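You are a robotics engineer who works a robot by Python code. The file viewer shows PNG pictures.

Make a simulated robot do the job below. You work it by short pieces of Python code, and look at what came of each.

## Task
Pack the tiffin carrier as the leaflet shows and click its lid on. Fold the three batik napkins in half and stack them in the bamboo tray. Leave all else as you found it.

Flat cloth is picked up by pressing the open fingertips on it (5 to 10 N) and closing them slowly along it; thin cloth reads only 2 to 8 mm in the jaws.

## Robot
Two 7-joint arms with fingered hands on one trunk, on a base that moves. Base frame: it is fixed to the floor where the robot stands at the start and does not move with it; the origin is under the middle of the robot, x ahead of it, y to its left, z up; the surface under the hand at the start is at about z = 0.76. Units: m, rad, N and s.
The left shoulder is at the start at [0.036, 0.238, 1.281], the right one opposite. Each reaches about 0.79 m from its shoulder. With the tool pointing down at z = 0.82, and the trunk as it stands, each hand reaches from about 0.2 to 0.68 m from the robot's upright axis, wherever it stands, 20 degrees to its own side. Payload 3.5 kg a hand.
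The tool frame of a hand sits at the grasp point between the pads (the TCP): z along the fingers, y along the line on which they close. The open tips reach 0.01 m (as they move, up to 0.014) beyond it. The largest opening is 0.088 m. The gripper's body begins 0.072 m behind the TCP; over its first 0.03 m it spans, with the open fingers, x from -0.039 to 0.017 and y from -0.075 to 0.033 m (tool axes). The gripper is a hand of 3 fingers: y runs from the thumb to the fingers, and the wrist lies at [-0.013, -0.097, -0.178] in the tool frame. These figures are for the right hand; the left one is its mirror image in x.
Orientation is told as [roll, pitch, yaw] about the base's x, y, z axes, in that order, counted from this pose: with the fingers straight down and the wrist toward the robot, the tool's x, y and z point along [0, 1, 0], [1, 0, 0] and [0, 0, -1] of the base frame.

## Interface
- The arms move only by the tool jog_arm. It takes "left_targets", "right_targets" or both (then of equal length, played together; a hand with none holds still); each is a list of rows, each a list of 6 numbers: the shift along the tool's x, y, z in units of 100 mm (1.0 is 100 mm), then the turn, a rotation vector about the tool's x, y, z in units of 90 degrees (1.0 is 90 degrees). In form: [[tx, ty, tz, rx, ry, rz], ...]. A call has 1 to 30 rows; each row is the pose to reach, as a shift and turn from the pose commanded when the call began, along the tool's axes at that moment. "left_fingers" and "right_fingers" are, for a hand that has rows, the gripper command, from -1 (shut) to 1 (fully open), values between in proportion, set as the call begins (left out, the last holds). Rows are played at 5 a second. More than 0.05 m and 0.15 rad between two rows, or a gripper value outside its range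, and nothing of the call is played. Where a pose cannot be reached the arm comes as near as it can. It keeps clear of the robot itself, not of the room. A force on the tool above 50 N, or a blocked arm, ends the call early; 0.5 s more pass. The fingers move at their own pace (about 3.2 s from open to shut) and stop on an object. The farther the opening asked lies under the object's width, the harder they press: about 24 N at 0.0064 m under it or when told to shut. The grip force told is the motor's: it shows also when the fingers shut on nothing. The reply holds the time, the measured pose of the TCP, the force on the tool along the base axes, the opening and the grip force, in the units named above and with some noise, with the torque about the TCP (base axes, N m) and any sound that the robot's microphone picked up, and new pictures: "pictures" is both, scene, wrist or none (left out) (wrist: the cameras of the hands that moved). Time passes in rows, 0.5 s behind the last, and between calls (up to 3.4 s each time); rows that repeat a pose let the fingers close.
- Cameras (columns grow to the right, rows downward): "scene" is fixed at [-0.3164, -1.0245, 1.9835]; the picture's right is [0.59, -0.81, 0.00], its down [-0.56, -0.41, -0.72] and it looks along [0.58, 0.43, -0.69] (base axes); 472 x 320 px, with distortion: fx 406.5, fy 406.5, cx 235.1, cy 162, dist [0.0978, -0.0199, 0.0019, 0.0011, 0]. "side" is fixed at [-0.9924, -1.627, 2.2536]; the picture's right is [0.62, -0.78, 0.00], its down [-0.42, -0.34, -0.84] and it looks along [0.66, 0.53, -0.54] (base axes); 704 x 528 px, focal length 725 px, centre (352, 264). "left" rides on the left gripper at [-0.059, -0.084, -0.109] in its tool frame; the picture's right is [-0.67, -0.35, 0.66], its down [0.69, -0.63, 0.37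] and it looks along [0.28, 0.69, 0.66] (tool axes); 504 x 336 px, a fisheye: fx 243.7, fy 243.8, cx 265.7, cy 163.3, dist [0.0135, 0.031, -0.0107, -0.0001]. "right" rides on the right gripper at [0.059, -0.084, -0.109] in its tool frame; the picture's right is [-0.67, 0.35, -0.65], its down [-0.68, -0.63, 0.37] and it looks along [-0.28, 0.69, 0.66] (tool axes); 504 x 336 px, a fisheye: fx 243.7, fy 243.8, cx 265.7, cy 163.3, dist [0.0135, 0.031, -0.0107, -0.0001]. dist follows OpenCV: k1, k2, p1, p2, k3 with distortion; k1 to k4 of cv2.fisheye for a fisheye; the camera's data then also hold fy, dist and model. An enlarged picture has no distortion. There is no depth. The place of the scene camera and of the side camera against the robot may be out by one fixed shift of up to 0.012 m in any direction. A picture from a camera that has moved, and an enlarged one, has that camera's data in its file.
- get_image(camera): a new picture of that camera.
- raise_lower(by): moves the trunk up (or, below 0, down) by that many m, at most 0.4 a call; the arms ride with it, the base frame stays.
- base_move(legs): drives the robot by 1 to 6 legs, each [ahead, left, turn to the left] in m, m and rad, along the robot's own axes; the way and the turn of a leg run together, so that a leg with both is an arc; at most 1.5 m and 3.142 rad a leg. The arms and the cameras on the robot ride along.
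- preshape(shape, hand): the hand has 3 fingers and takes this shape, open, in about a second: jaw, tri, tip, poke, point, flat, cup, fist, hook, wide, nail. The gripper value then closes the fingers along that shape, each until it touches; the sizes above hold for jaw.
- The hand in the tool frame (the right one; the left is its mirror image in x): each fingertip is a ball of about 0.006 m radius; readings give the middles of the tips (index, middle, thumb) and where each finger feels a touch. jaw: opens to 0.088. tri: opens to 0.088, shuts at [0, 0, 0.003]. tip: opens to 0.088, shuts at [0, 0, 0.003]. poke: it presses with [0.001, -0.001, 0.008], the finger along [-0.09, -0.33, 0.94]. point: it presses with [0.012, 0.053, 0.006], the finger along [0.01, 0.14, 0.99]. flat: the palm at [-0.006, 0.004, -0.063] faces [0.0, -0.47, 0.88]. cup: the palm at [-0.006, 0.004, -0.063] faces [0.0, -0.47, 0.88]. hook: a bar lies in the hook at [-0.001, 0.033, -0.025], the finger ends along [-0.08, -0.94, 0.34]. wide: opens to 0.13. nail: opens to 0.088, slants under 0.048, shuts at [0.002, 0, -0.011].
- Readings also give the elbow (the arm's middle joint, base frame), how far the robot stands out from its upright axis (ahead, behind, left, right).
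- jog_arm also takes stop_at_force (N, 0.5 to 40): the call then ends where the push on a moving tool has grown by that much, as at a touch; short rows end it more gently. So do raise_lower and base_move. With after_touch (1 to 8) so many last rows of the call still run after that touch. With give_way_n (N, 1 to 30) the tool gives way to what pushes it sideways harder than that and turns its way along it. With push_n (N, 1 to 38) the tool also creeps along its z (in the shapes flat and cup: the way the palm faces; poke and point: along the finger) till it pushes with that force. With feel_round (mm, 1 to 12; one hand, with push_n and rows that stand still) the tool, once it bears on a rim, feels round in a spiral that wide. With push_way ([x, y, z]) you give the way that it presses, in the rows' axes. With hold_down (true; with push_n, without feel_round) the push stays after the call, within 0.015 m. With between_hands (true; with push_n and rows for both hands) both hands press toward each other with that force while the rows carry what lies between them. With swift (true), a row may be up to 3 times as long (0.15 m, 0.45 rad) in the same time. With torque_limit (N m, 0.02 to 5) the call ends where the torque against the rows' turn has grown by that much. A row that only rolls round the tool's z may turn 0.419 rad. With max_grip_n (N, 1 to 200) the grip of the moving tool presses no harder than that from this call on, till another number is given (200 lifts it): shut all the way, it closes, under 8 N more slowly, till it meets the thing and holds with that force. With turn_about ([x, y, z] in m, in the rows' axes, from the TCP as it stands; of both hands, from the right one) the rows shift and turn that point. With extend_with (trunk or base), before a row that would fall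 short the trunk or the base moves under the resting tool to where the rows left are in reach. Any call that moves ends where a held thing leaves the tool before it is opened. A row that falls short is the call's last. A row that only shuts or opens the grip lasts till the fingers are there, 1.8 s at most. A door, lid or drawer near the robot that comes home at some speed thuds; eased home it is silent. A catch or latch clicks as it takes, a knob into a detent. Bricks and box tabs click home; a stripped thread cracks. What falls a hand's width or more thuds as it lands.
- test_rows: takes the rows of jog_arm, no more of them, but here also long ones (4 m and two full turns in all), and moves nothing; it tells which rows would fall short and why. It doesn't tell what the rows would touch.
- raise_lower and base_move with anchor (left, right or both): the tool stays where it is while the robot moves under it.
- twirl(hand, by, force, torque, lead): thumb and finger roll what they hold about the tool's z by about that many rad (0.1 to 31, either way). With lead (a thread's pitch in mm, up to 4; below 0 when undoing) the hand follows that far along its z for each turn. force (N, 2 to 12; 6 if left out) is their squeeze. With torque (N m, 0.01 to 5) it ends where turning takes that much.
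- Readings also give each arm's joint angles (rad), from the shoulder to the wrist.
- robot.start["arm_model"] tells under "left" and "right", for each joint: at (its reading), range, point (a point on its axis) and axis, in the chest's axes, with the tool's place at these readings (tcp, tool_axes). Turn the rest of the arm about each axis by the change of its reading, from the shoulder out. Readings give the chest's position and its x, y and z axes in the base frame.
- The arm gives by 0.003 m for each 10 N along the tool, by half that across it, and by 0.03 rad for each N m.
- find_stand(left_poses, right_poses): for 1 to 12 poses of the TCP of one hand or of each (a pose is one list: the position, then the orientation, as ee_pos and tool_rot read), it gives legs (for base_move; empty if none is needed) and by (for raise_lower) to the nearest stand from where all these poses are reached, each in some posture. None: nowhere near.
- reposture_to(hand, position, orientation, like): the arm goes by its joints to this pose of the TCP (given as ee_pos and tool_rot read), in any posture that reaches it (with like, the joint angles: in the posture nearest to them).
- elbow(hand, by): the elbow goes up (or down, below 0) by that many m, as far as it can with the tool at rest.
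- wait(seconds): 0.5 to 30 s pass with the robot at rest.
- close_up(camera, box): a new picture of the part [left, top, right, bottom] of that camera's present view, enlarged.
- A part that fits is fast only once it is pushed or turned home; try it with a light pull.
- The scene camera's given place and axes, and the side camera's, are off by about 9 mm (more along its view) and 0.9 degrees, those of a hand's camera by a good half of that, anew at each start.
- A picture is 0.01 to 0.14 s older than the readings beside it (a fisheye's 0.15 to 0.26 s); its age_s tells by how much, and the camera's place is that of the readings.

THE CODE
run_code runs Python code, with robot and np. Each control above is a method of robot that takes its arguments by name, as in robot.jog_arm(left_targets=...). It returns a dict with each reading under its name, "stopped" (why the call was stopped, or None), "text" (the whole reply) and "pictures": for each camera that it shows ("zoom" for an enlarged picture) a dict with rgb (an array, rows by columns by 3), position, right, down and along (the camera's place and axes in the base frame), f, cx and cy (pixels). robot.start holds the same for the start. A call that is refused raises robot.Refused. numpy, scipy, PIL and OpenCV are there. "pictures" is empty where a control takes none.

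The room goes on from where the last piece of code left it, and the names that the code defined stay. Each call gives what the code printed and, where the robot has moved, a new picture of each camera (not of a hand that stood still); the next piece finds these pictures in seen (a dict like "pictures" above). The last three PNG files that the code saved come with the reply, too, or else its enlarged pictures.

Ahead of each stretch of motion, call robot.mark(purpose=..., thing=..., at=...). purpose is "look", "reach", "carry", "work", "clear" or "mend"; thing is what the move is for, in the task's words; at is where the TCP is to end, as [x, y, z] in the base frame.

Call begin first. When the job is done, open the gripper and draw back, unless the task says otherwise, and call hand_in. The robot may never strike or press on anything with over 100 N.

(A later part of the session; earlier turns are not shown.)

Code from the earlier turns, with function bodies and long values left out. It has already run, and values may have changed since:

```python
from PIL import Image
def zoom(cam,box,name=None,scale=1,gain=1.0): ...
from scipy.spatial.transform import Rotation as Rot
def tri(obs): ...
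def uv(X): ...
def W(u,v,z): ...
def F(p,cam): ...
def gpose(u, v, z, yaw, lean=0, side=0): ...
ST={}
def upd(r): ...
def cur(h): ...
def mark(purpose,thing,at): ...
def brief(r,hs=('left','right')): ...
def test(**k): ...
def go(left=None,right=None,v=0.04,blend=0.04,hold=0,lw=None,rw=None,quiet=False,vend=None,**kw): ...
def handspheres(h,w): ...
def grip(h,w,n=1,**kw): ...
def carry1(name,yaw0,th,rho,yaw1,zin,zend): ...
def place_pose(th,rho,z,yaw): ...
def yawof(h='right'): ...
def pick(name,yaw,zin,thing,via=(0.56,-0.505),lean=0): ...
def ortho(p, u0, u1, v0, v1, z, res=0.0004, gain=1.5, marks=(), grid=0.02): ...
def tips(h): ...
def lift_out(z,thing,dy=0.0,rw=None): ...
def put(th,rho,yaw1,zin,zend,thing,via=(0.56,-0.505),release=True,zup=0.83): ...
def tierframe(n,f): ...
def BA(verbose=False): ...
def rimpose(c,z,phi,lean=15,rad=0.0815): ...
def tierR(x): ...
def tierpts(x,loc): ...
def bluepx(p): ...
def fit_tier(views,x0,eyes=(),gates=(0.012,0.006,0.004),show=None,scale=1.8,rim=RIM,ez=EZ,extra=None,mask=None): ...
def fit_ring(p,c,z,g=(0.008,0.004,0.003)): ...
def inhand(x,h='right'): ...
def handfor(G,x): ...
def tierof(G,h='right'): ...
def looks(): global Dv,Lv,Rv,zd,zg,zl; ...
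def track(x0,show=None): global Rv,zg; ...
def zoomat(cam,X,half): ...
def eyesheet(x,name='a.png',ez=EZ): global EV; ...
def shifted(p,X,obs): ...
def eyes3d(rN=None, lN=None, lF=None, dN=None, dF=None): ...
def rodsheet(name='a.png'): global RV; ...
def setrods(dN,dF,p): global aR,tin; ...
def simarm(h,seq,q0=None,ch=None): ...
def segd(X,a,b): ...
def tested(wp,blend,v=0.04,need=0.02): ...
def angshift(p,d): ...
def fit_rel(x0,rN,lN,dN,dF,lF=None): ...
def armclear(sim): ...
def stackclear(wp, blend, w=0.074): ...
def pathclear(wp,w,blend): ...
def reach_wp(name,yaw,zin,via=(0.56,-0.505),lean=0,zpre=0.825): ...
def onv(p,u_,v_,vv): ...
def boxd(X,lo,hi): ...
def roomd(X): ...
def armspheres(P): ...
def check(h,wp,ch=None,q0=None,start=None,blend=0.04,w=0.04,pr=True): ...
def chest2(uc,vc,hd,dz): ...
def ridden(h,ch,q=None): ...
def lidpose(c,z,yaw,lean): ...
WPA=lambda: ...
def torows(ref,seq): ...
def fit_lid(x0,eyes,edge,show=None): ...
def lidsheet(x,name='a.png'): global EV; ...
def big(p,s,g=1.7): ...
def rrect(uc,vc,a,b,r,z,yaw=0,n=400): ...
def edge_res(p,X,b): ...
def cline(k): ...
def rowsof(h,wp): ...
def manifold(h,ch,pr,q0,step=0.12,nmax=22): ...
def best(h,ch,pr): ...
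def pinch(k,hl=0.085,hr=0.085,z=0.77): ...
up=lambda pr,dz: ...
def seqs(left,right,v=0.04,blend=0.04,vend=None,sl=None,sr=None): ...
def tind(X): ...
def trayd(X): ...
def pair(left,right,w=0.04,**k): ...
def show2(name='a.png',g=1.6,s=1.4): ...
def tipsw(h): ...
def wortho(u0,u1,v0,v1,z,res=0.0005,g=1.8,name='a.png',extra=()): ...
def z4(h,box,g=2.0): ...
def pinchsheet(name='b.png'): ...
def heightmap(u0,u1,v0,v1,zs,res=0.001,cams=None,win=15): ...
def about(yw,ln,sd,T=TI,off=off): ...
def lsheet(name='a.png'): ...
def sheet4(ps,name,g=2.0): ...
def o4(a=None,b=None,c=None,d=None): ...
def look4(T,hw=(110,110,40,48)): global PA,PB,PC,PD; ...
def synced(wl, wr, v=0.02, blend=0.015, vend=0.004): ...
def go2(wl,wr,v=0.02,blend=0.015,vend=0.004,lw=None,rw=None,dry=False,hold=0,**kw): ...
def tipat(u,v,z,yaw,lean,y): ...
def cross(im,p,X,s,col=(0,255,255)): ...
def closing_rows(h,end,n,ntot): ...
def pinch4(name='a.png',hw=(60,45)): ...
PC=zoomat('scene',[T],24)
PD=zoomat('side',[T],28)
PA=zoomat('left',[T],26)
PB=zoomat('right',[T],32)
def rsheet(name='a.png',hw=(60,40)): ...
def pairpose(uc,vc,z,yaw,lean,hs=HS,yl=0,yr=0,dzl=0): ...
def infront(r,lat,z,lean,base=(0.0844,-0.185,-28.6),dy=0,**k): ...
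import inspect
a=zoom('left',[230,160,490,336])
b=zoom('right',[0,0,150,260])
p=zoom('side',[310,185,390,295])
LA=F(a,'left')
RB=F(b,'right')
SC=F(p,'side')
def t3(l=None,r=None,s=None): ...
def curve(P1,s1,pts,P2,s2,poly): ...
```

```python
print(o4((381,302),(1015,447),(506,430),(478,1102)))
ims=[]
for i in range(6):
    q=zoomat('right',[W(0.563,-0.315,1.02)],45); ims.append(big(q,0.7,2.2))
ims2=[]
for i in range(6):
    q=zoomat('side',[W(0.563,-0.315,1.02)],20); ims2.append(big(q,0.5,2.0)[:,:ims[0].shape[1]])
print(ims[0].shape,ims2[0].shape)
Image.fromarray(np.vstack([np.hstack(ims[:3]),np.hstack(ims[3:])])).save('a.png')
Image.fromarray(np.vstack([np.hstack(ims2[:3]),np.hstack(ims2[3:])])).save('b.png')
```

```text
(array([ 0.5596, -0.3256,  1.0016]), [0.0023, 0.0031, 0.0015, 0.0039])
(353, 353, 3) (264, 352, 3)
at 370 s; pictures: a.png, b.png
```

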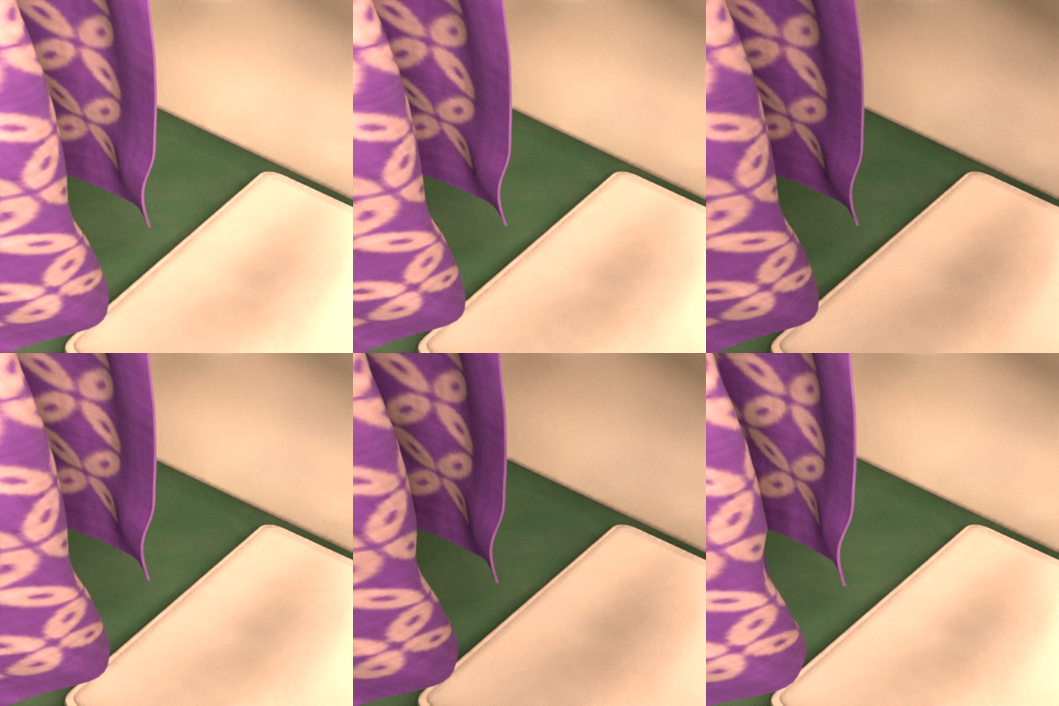

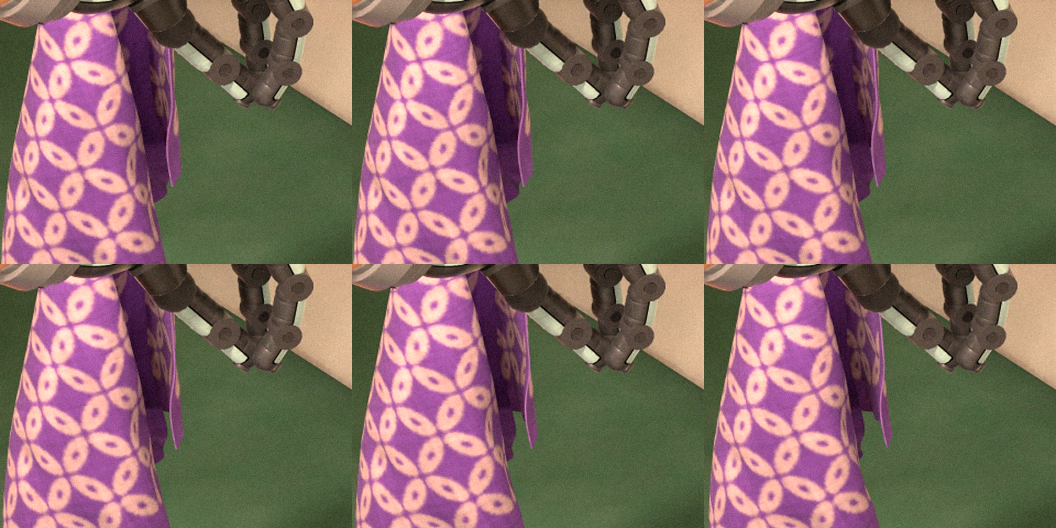

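```python
def flap(P,yaw,side,back=0,off=0,lean=0):
    R=gpose(0,0,0,yaw,lean,side)[1]; return W(*P)+R@np.array([0,off,-0.003-back]),R
PA_=(0.5685,-0.303,1.024)
for yaw,side,lean in [(-32,45,0),(-32,60,0),(-32,75,0),(-25,60,0),(-25,70,10),(-32,60,15)]:
    wp=[flap(PA_,yaw,side,0.09,0.01,lean),flap(PA_,yaw,side,0.04,0.01,lean),flap(PA_,yaw,side,0.0,0.01,lean)]
    print(yaw,side,lean); check('right',wp,w=0.03); pair([cur('left')],wp,0.03)
```

```text
-32 45 0
right arm {} hand {} err 0.0001 margin 0.31(j4) |q6|min 1.28 q [ 0.65  0.04 -0.64  1.64  0.59 -1.28  1.64] elbow [ 0.18 -0.48  1.04]
13 rows; min gap hands,tiffin,tray [0.027 0.213 0.22 ] at rows [ 5 12  0]
-32 60 0
right arm {} hand {} err 0.0001 margin 0.30(j4) |q6|min 0.95 q [ 0.51  0.02 -0.57  1.63  0.58 -0.95  1.47] elbow [ 0.14 -0.46  1.02]
15 rows; min gap hands,tiffin,tray [0.048 0.179 0.22 ] at rows [ 4 14  0]
-32 75 0
right arm {} hand {} err 0.0001 margin 0.30(j4) |q6|min 0.61 q [ 0.42  0.02 -0.54  1.56  0.7  -0.61  1.25] elbow [ 0.12 -0.45  1.  ]
16 rows; min gap hands,tiffin,tray [0.054 0.132 0.22 ] at rows [ 0 11  0]
-25 60 0
right arm {} hand {} err 0.0001 margin 0.30(j4) |q6|min 0.95 q [ 0.54  0.03 -0.52  1.58  0.8  -0.95  1.25] elbow [ 0.15 -0.47  1.02]
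15 rows; min gap hands,tiffin,tray [0.052 0.173 0.22 ] at rows [ 2 14  0]
-25 70 10
right arm {} hand {} err 0.0002 margin 0.30(j4) |q6|min 0.51 q [ 0.5   0.1  -0.6   1.52  0.89 -0.51  0.95] elbow [ 0.13 -0.48  1.02]
16 rows; min gap hands,tiffin,tray [0.055 0.126 0.22 ] at rows [ 0 11  0]
-32 60 15
right arm {} hand {} err 0.0001 margin 0.30(j4) |q6|min 0.67 q [ 0.47  0.08 -0.66  1.64  0.31 -0.67  1.41] elbow [ 0.13 -0.47  1.01]
14 rows; min gap hands,tiffin,tray [0.05  0.171 0.22 ] at rows [ 3 12  0]
at 370 s; pictures: none, as the robot has not moved
```

```python
wp=[flap(PA_,-30,55,0.10,0.01),flap(PA_,-32,65,0.045,0.01)]
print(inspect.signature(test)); test(right=wp)
mark('mend','purple batik napkin',wp[-1][0])
r=go(right=wp,rw=0.032,v=0.035,vend=0.005)
look4(W(*PA_),(60,60,22,30))
```

```text
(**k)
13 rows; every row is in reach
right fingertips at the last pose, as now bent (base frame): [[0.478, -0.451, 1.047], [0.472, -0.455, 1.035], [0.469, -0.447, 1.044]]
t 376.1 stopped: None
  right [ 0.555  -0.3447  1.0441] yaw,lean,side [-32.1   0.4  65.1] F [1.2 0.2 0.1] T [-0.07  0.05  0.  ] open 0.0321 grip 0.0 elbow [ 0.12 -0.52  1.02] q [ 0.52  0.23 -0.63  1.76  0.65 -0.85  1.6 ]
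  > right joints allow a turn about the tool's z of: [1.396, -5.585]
at 376 s; pictures: scene, right, side, a.png, b.png
```

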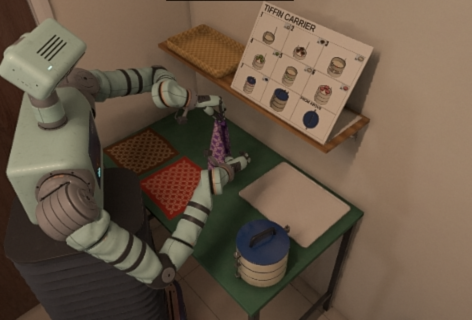

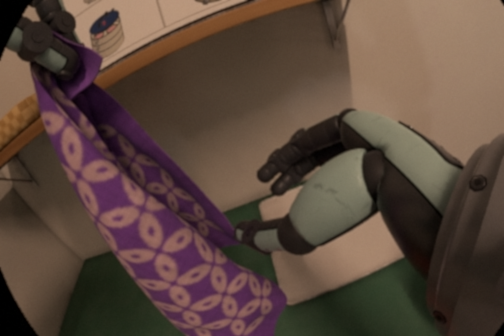

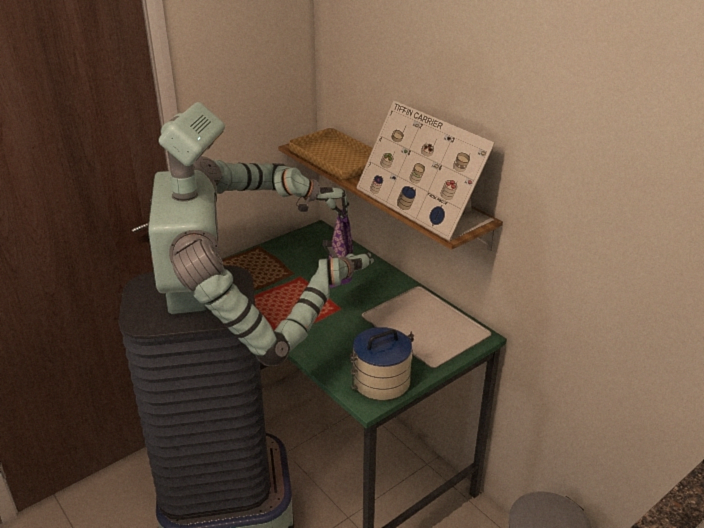

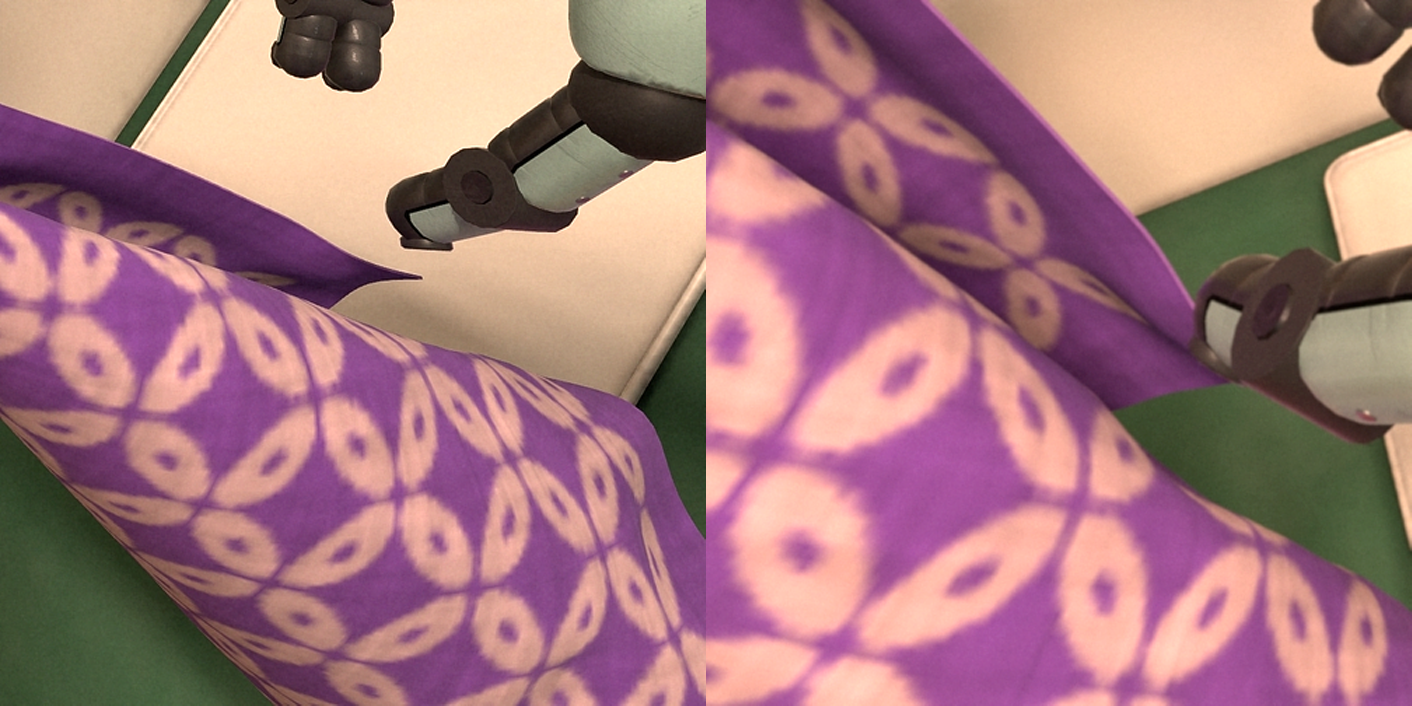

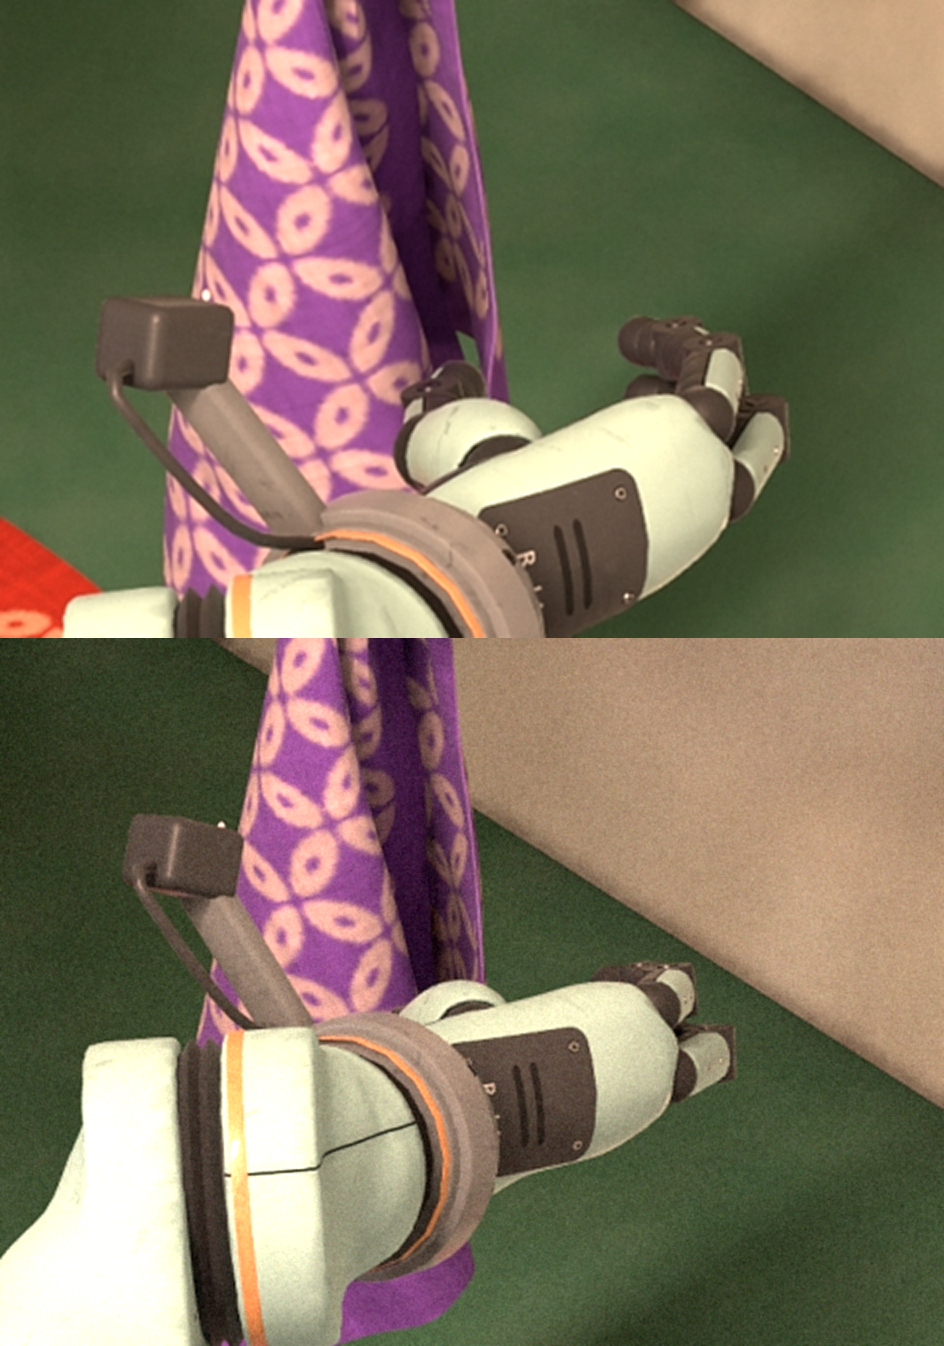

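```python
def intool(h,X): p,R=cur(h); return (R.T@(W(*X)-p)).round(4)
for n,args in [('petal1',((268,280),(1090,283))),('petal2',((195,250),(1018,212))),('petal3',((82,209),(935,125))),('petal1 sc',((268,280),(1090,283),(482,300)))]:
    X,e=o4(*args); print(n,X,e,intool('right',X))
def curve2(P1,s1,o1,pts,P2,s2,o2,poly,h='right'):
    poly=np.array(poly,float); dense=np.vstack([np.linspace(poly[i],poly[i+1],40) for i in range(len(poly)-1)])
    for q in pts:
        res=[tri([(P1,(q[0]-o1[0])/s1,(q[1]-o1[1])/s1),(P2,(d[0]-o2[0])/s2,(d[1]-o2[1])/s2)]) for d in dense]
        k=int(np.argmin([r[1][0]+r[1][1] for r in res])); X=uv(res[k][0]); print(q,dense[k].round(),X.round(4),res[k][1],intool(h,X))
print('edge'); curve2(PA,1.4,(0,0),[(135,150),(220,187),(300,228),(360,260),(420,277)],PC,2,(0,0),[(455,0),(470,110),(485,230),(497,320),(508,395),(510,420)])
print('edge'); curve2(PB,1.4,(706,0),[(1000,75),(1080,160),(1150,235),(1192,300)],PC,2,(0,0),[(455,0),(470,110),(485,230),(497,320),(508,395),(510,420)])
print('front'); curve2(PB,1.4,(706,0),[(900,245),(1000,320),(1110,410)],PC,2,(0,0),[(330,60),(365,160),(400,260),(425,340),(430,380)])
print(tipsw('right').round(4), ST['right_fingertips'])
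```

```text
petal1 [ 0.5679 -0.3032  1.0282] [0.0017, 0.0017] [ 0.0034 -0.0113  0.0448]
petal2 [ 0.5768 -0.2978  1.0395] [0.0, 0.0] [ 0.0175 -0.0065  0.0485]
petal3 [ 0.5998 -0.2874  1.0475] [0.0038, 0.0038] [0.0335 0.0075 0.0642]
petal1 sc [ 0.5675 -0.303   1.03  ] [0.0023, 0.0016, 0.0019] [ 0.005  -0.0117  0.044 ]
edge
(135, 150) [475. 147.] [ 0.564  -0.3064  1.0851] [0.0, 0.0] [ 0.0529 -0.0124  0.0165]
(220, 187) [486. 237.] [ 0.5623 -0.3116  1.0614] [0.0001, 0.0001] [ 0.0292 -0.0113  0.0217]
(300, 228) [499. 332.] [ 0.5619 -0.3159  1.0345] [0.0, 0.0] [ 0.0032 -0.0095  0.0295]
(360, 260) [509. 407.] [ 0.5618 -0.3192  1.0123] [0.0, 0.0] [-0.0181 -0.0081  0.0363]
(420, 277) [510. 419.] [ 0.5545 -0.3234  1.0116] [0.0042, 0.0042] [-0.0219 -0.012   0.0298]
edge
(1000, 75) [483. 212.] [ 0.5603 -0.3131  1.0715] [0.0001, 0.0001] [ 0.0374 -0.0121  0.0153]
(1080, 160) [490. 267.] [ 0.5597 -0.3159  1.0564] [0.0001, 0.0001] [ 0.0226 -0.0113  0.0192]
(1150, 235) [497. 320.] [ 0.5592 -0.3185  1.0416] [0.0, 0.0] [ 0.0082 -0.0104  0.0232]
(1192, 300) [503. 362.] [ 0.5614 -0.3179  1.0262] [0.0001, 0.0001] [-0.0051 -0.009   0.0312]
front
(900, 245) [391. 234.] [ 0.5426 -0.3008  1.0671] [0.0001, 0.0001] [ 0.034  -0.0337  0.018 ]
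(1000, 320) [409. 289.] [ 0.5456 -0.3029  1.0496] [0.0, 0.0] [ 0.018  -0.0301  0.0253]
(1110, 410) [428. 362.] [ 0.5482 -0.3058  1.0265] [0.0, 0.0] [-0.0034 -0.0266  0.0339]
[[ 0.5758 -0.3523  1.0483]
 [ 0.573  -0.358   1.0351]
 [ 0.5366 -0.3308  1.043 ]] [[0.0056, 0.0217, 0.0025], [-0.009, 0.0222, 0.0023], [0.0, -0.023, 0.0023]]
at 376 s; pictures: none, as the robot has not moved
```

```python
def tsh(h,d,rv=(0,0,0)):
    p,R=cur(h); return p+R@np.array(d,float),R@Rot.from_rotvec(np.radians(rv)).as_matrix()
e=tsh('right',[-0.001,0.001,0.045])
mark('reach','purple batik napkin',e[0])
r=go(right=[e],v=0.015,vend=0.003)
look4(e[0],(50,60,20,30))
```

```text
t 377.8 stopped: None
  right [ 0.5769 -0.3104  1.0244] yaw,lean,side [-32.1   0.5  65.1] F [ 1.  -0.4 -0.2] T [-0.   -0.03 -0.07] open 0.0321 grip 0.0 elbow [ 0.15 -0.51  1.03] q [ 0.6   0.18 -0.74  1.62  0.49 -0.74  1.72]
  > right joints allow a turn about the tool's z of: [1.222, -2.269]
at 379 s; pictures: scene, right, side, a.png, b.png
```

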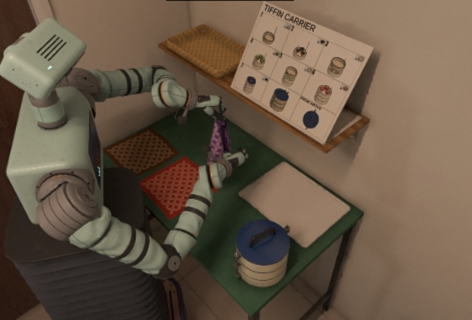

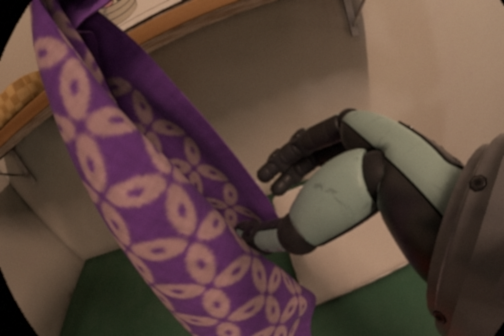

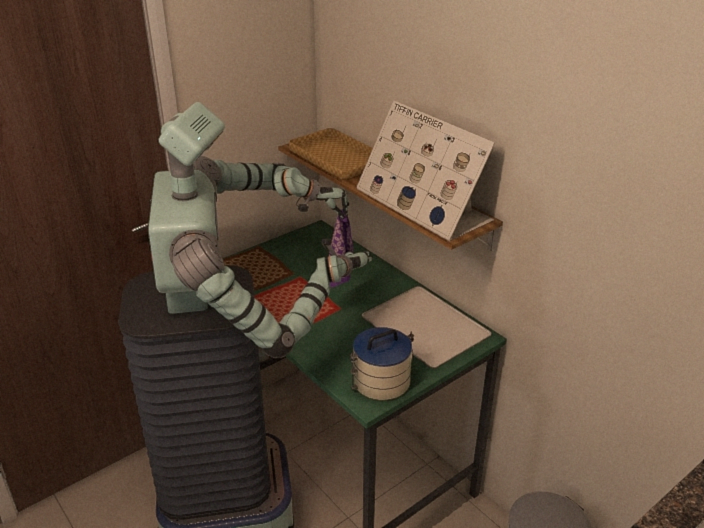

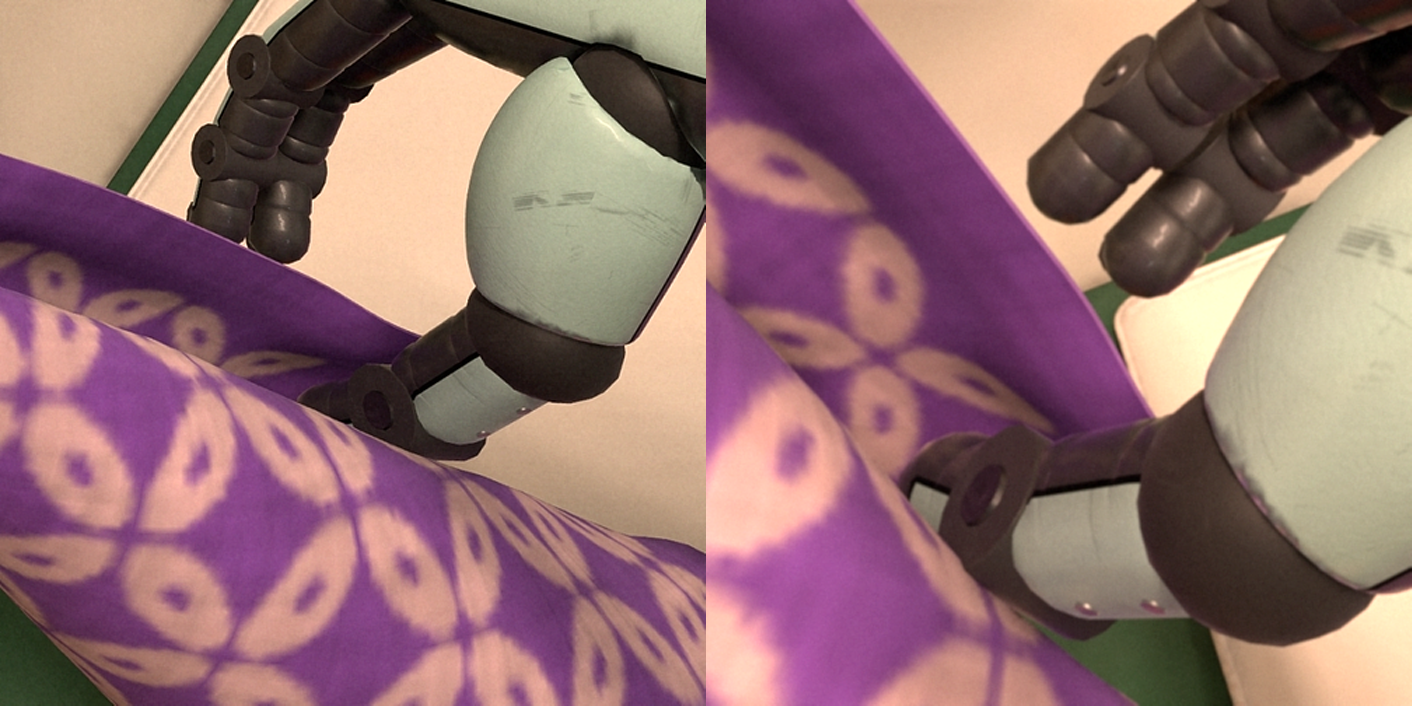

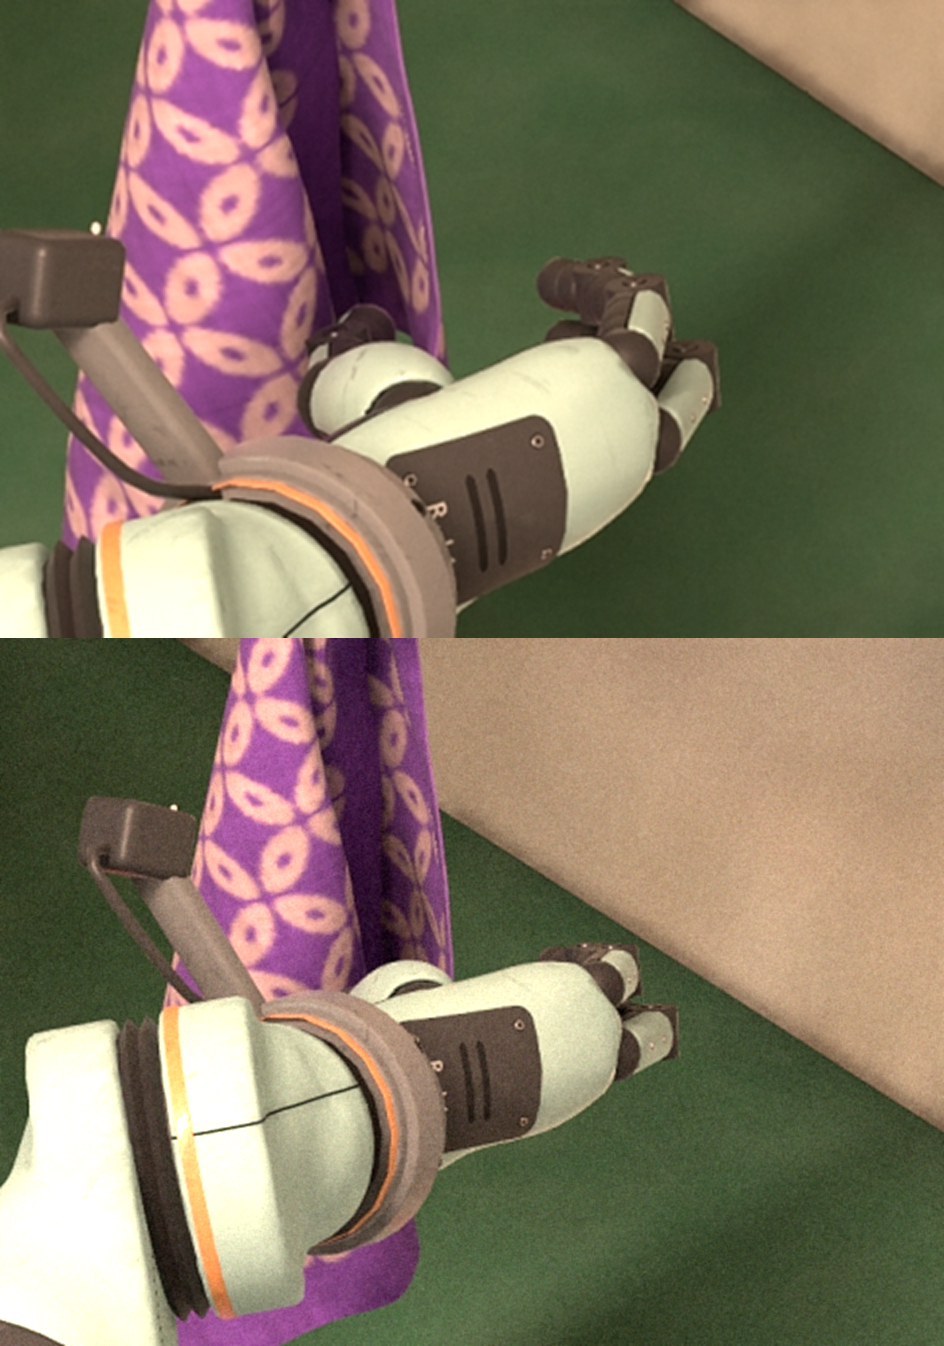

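```python
e=tsh('right',[0,-0.005,0.001])
mark('work','purple batik napkin',e[0])
r=upd(robot.jog_arm(right_targets=torows(cur('right'),closing_rows('right',e,5,7)),right_fingers=-1,max_grip_n=12)); brief(r)
look4(e[0],(50,60,20,30)); print(ST['right_fingertips'])
```

```text
t 380.4 stopped: None
  left [ 0.5519 -0.286   1.1701] yaw,lean,side [-23.   24.1   0.2] F [0.5 0.6 0.3] T [-0.02  0.13 -0.26] open 0.0 grip 12.2 elbow [0.52 0.03 1.18] q [ 0.99  0.8  -0.76  2.37  1.25 -2.42  2.2 ]
  right [ 0.5733 -0.3073  1.0244] yaw,lean,side [-32.1   0.5  65.1] F [ 2.  -0.4  0.1] T [-0.05 -0.01  0.01] open 0.0 grip 5.0 elbow [ 0.14 -0.51  1.03] q [ 0.58  0.18 -0.74  1.64  0.48 -0.76  1.73]
  > left_mean force: [0.62, 0.57, 0.24]
  > right_mean force: [1.83, -0.59, 0.08]
  > right joints allow a turn about the tool's z of: [1.047, -2.269]
[[0.006, 0.0025, 0.0035], [-0.0088, 0.0009, 0.0041], [0.0002, -0.0083, 0.004]]
at 382 s; pictures: scene, right, side, a.png, b.png
```

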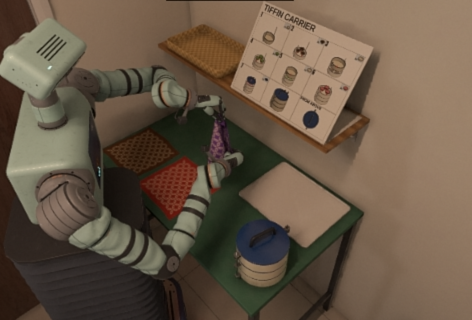

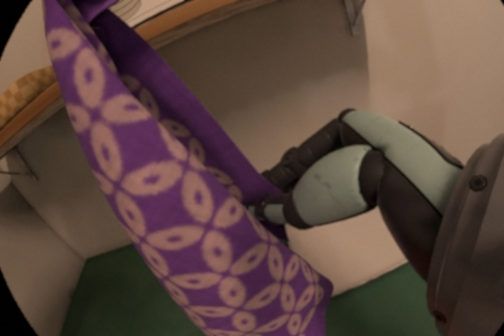

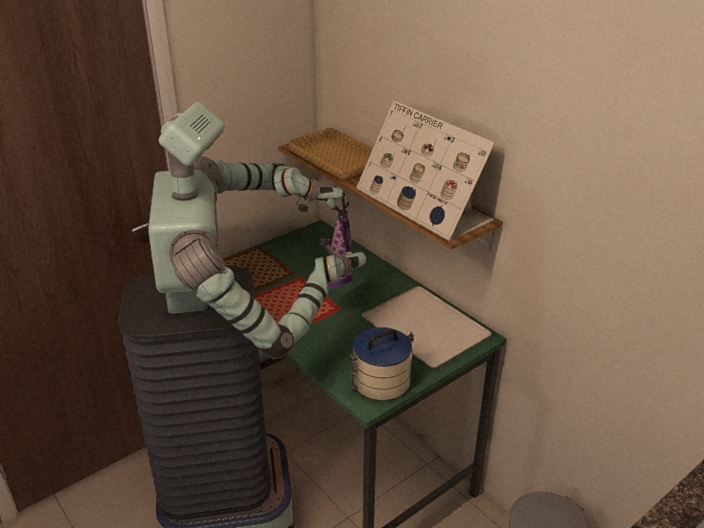

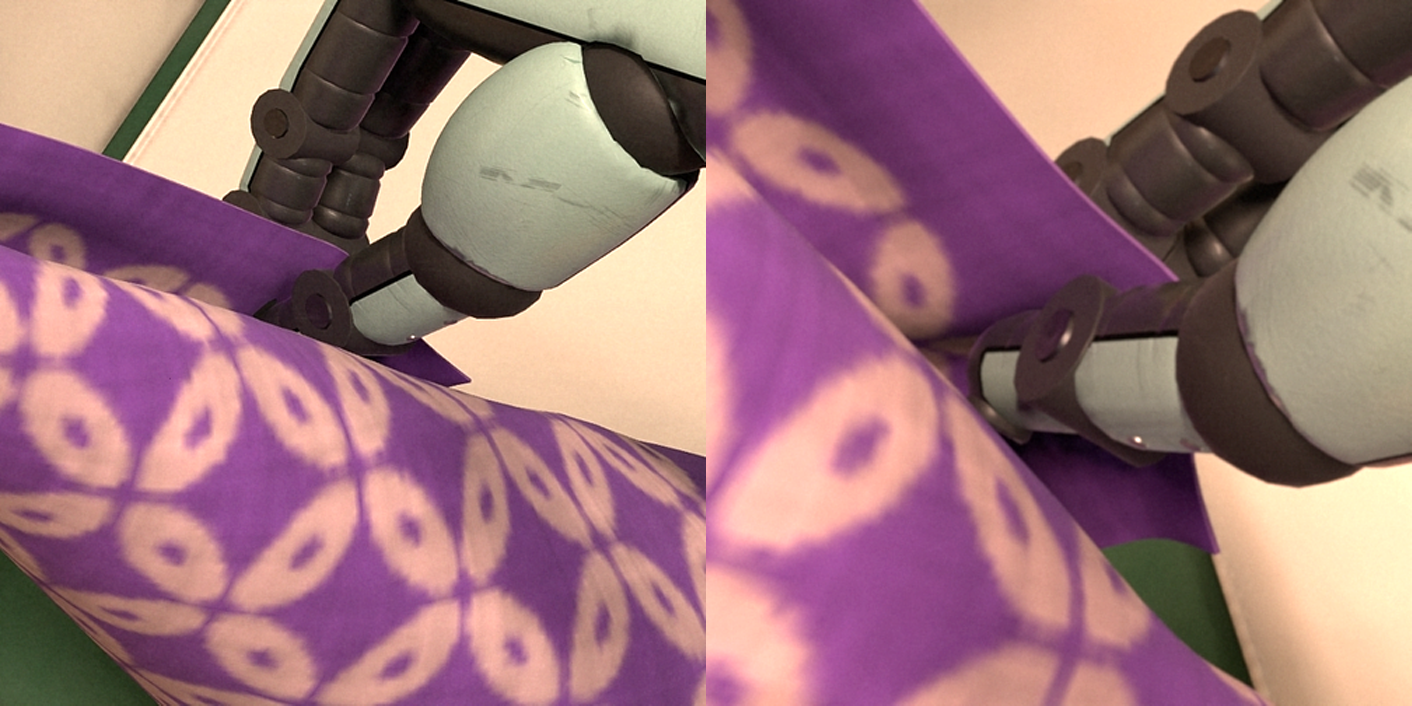

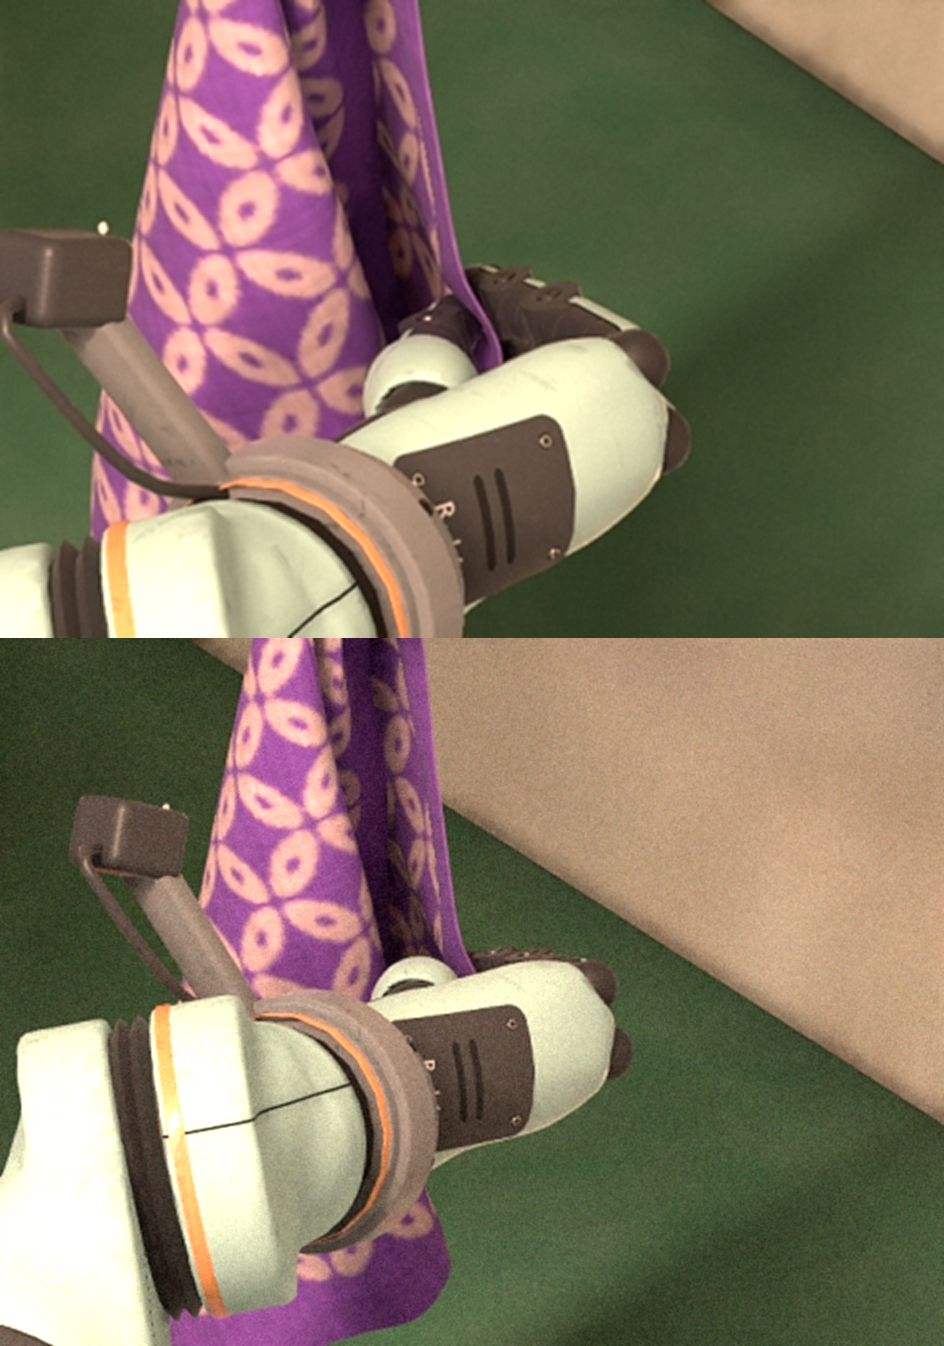

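```python
wr=[gpose(0.553,-0.36,1.06,-30,2,60),gpose(0.535,-0.39,1.13,-26,6,42),gpose(0.53,-0.385,1.175,-24,10,25)]
wl=[gpose(0.553,-0.28,1.16,-22,22,-5),gpose(0.558,-0.268,1.135,-18,16,-22),gpose(0.558,-0.275,1.11,-15,10,-38)]
A,B=go2(wl,wr,v=0.022,dry=True)
check('left',wl); check('right',wr)
def pair2(A,B,w=0.02):
    hl=handspheres('left',w); hr=handspheres('right',w); out=[]
    for a,b in zip(A,B):
        Xl=uv(a[0]+hl[:,:3]@a[1].T); Xr=uv(b[0]+hr[:,:3]@b[1].T)
        out.append((np.linalg.norm(Xl[:,None]-Xr[None],axis=2)-hl[:,3][:,None]-hr[:,3][None]).min())
    print('hand gap',np.round(out,3))
pair2(A,B)
```

```text
15 rows; span 0.114 0.145
every row is in reach
left arm {} hand {} err 0.0001 margin 0.13(j4) |q6|min 1.39 q [ 0.5   0.93 -0.46  2.33  0.92 -1.39  1.91] elbow [0.46 0.14 1.12]
right arm {} hand {} err 0.0001 margin 0.55(j4) |q6|min 0.76 q [ 1.14  0.53 -0.78  1.96  1.17 -1.71  1.9 ] elbow [ 0.21 -0.61  1.19]
hand gap [0.078 0.082 0.082 0.083 0.081 0.082 0.086 0.093 0.095 0.093 0.093 0.094 0.095 0.096 0.097]
at 386 s; pictures: scene, side
```

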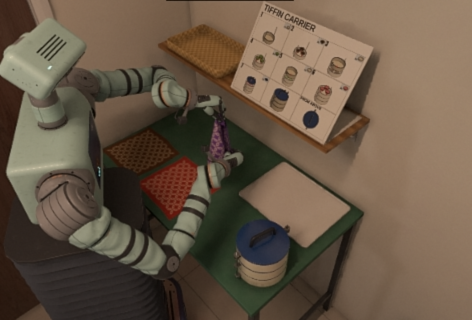

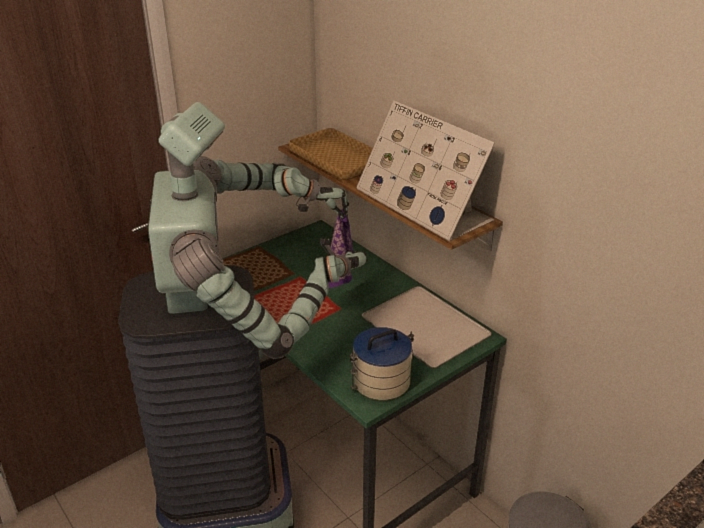

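```python
mark('mend','purple batik napkin',wr[-1][0])
r=go2(wl,wr,v=0.022,vend=0.004)
look4(W(0.545,-0.32,1.07),(120,120,40,55))
```

```text
t 390.6 stopped: None
  left [ 0.5579 -0.2748  1.11  ] yaw,lean,side [-14.8  10.  -37.8] F [ 0.5  1.  -0.4] T [-0.23 -0.2  -0.04] open 0.0 grip 12.0 elbow [0.45 0.14 1.12] q [ 0.49  0.94 -0.46  2.34  0.92 -1.4   1.92]
  right [ 0.5307 -0.3857  1.1749] yaw,lean,side [-23.8   9.5  25.2] F [ 1.1  0.3 -2.1] T [-0.01 -0.13  0.08] open 0.0 grip 12.4 elbow [ 0.21 -0.61  1.19] q [ 1.15  0.53 -0.78  1.96  1.18 -1.71  1.91]
  > left joints allow a turn about the tool's z of: [0.873, -0.698]
  > right joints allow a turn about the tool's z of: [0.698, -3.142]
at 392 s; pictures: scene, right, left, side, a.png, b.png
```

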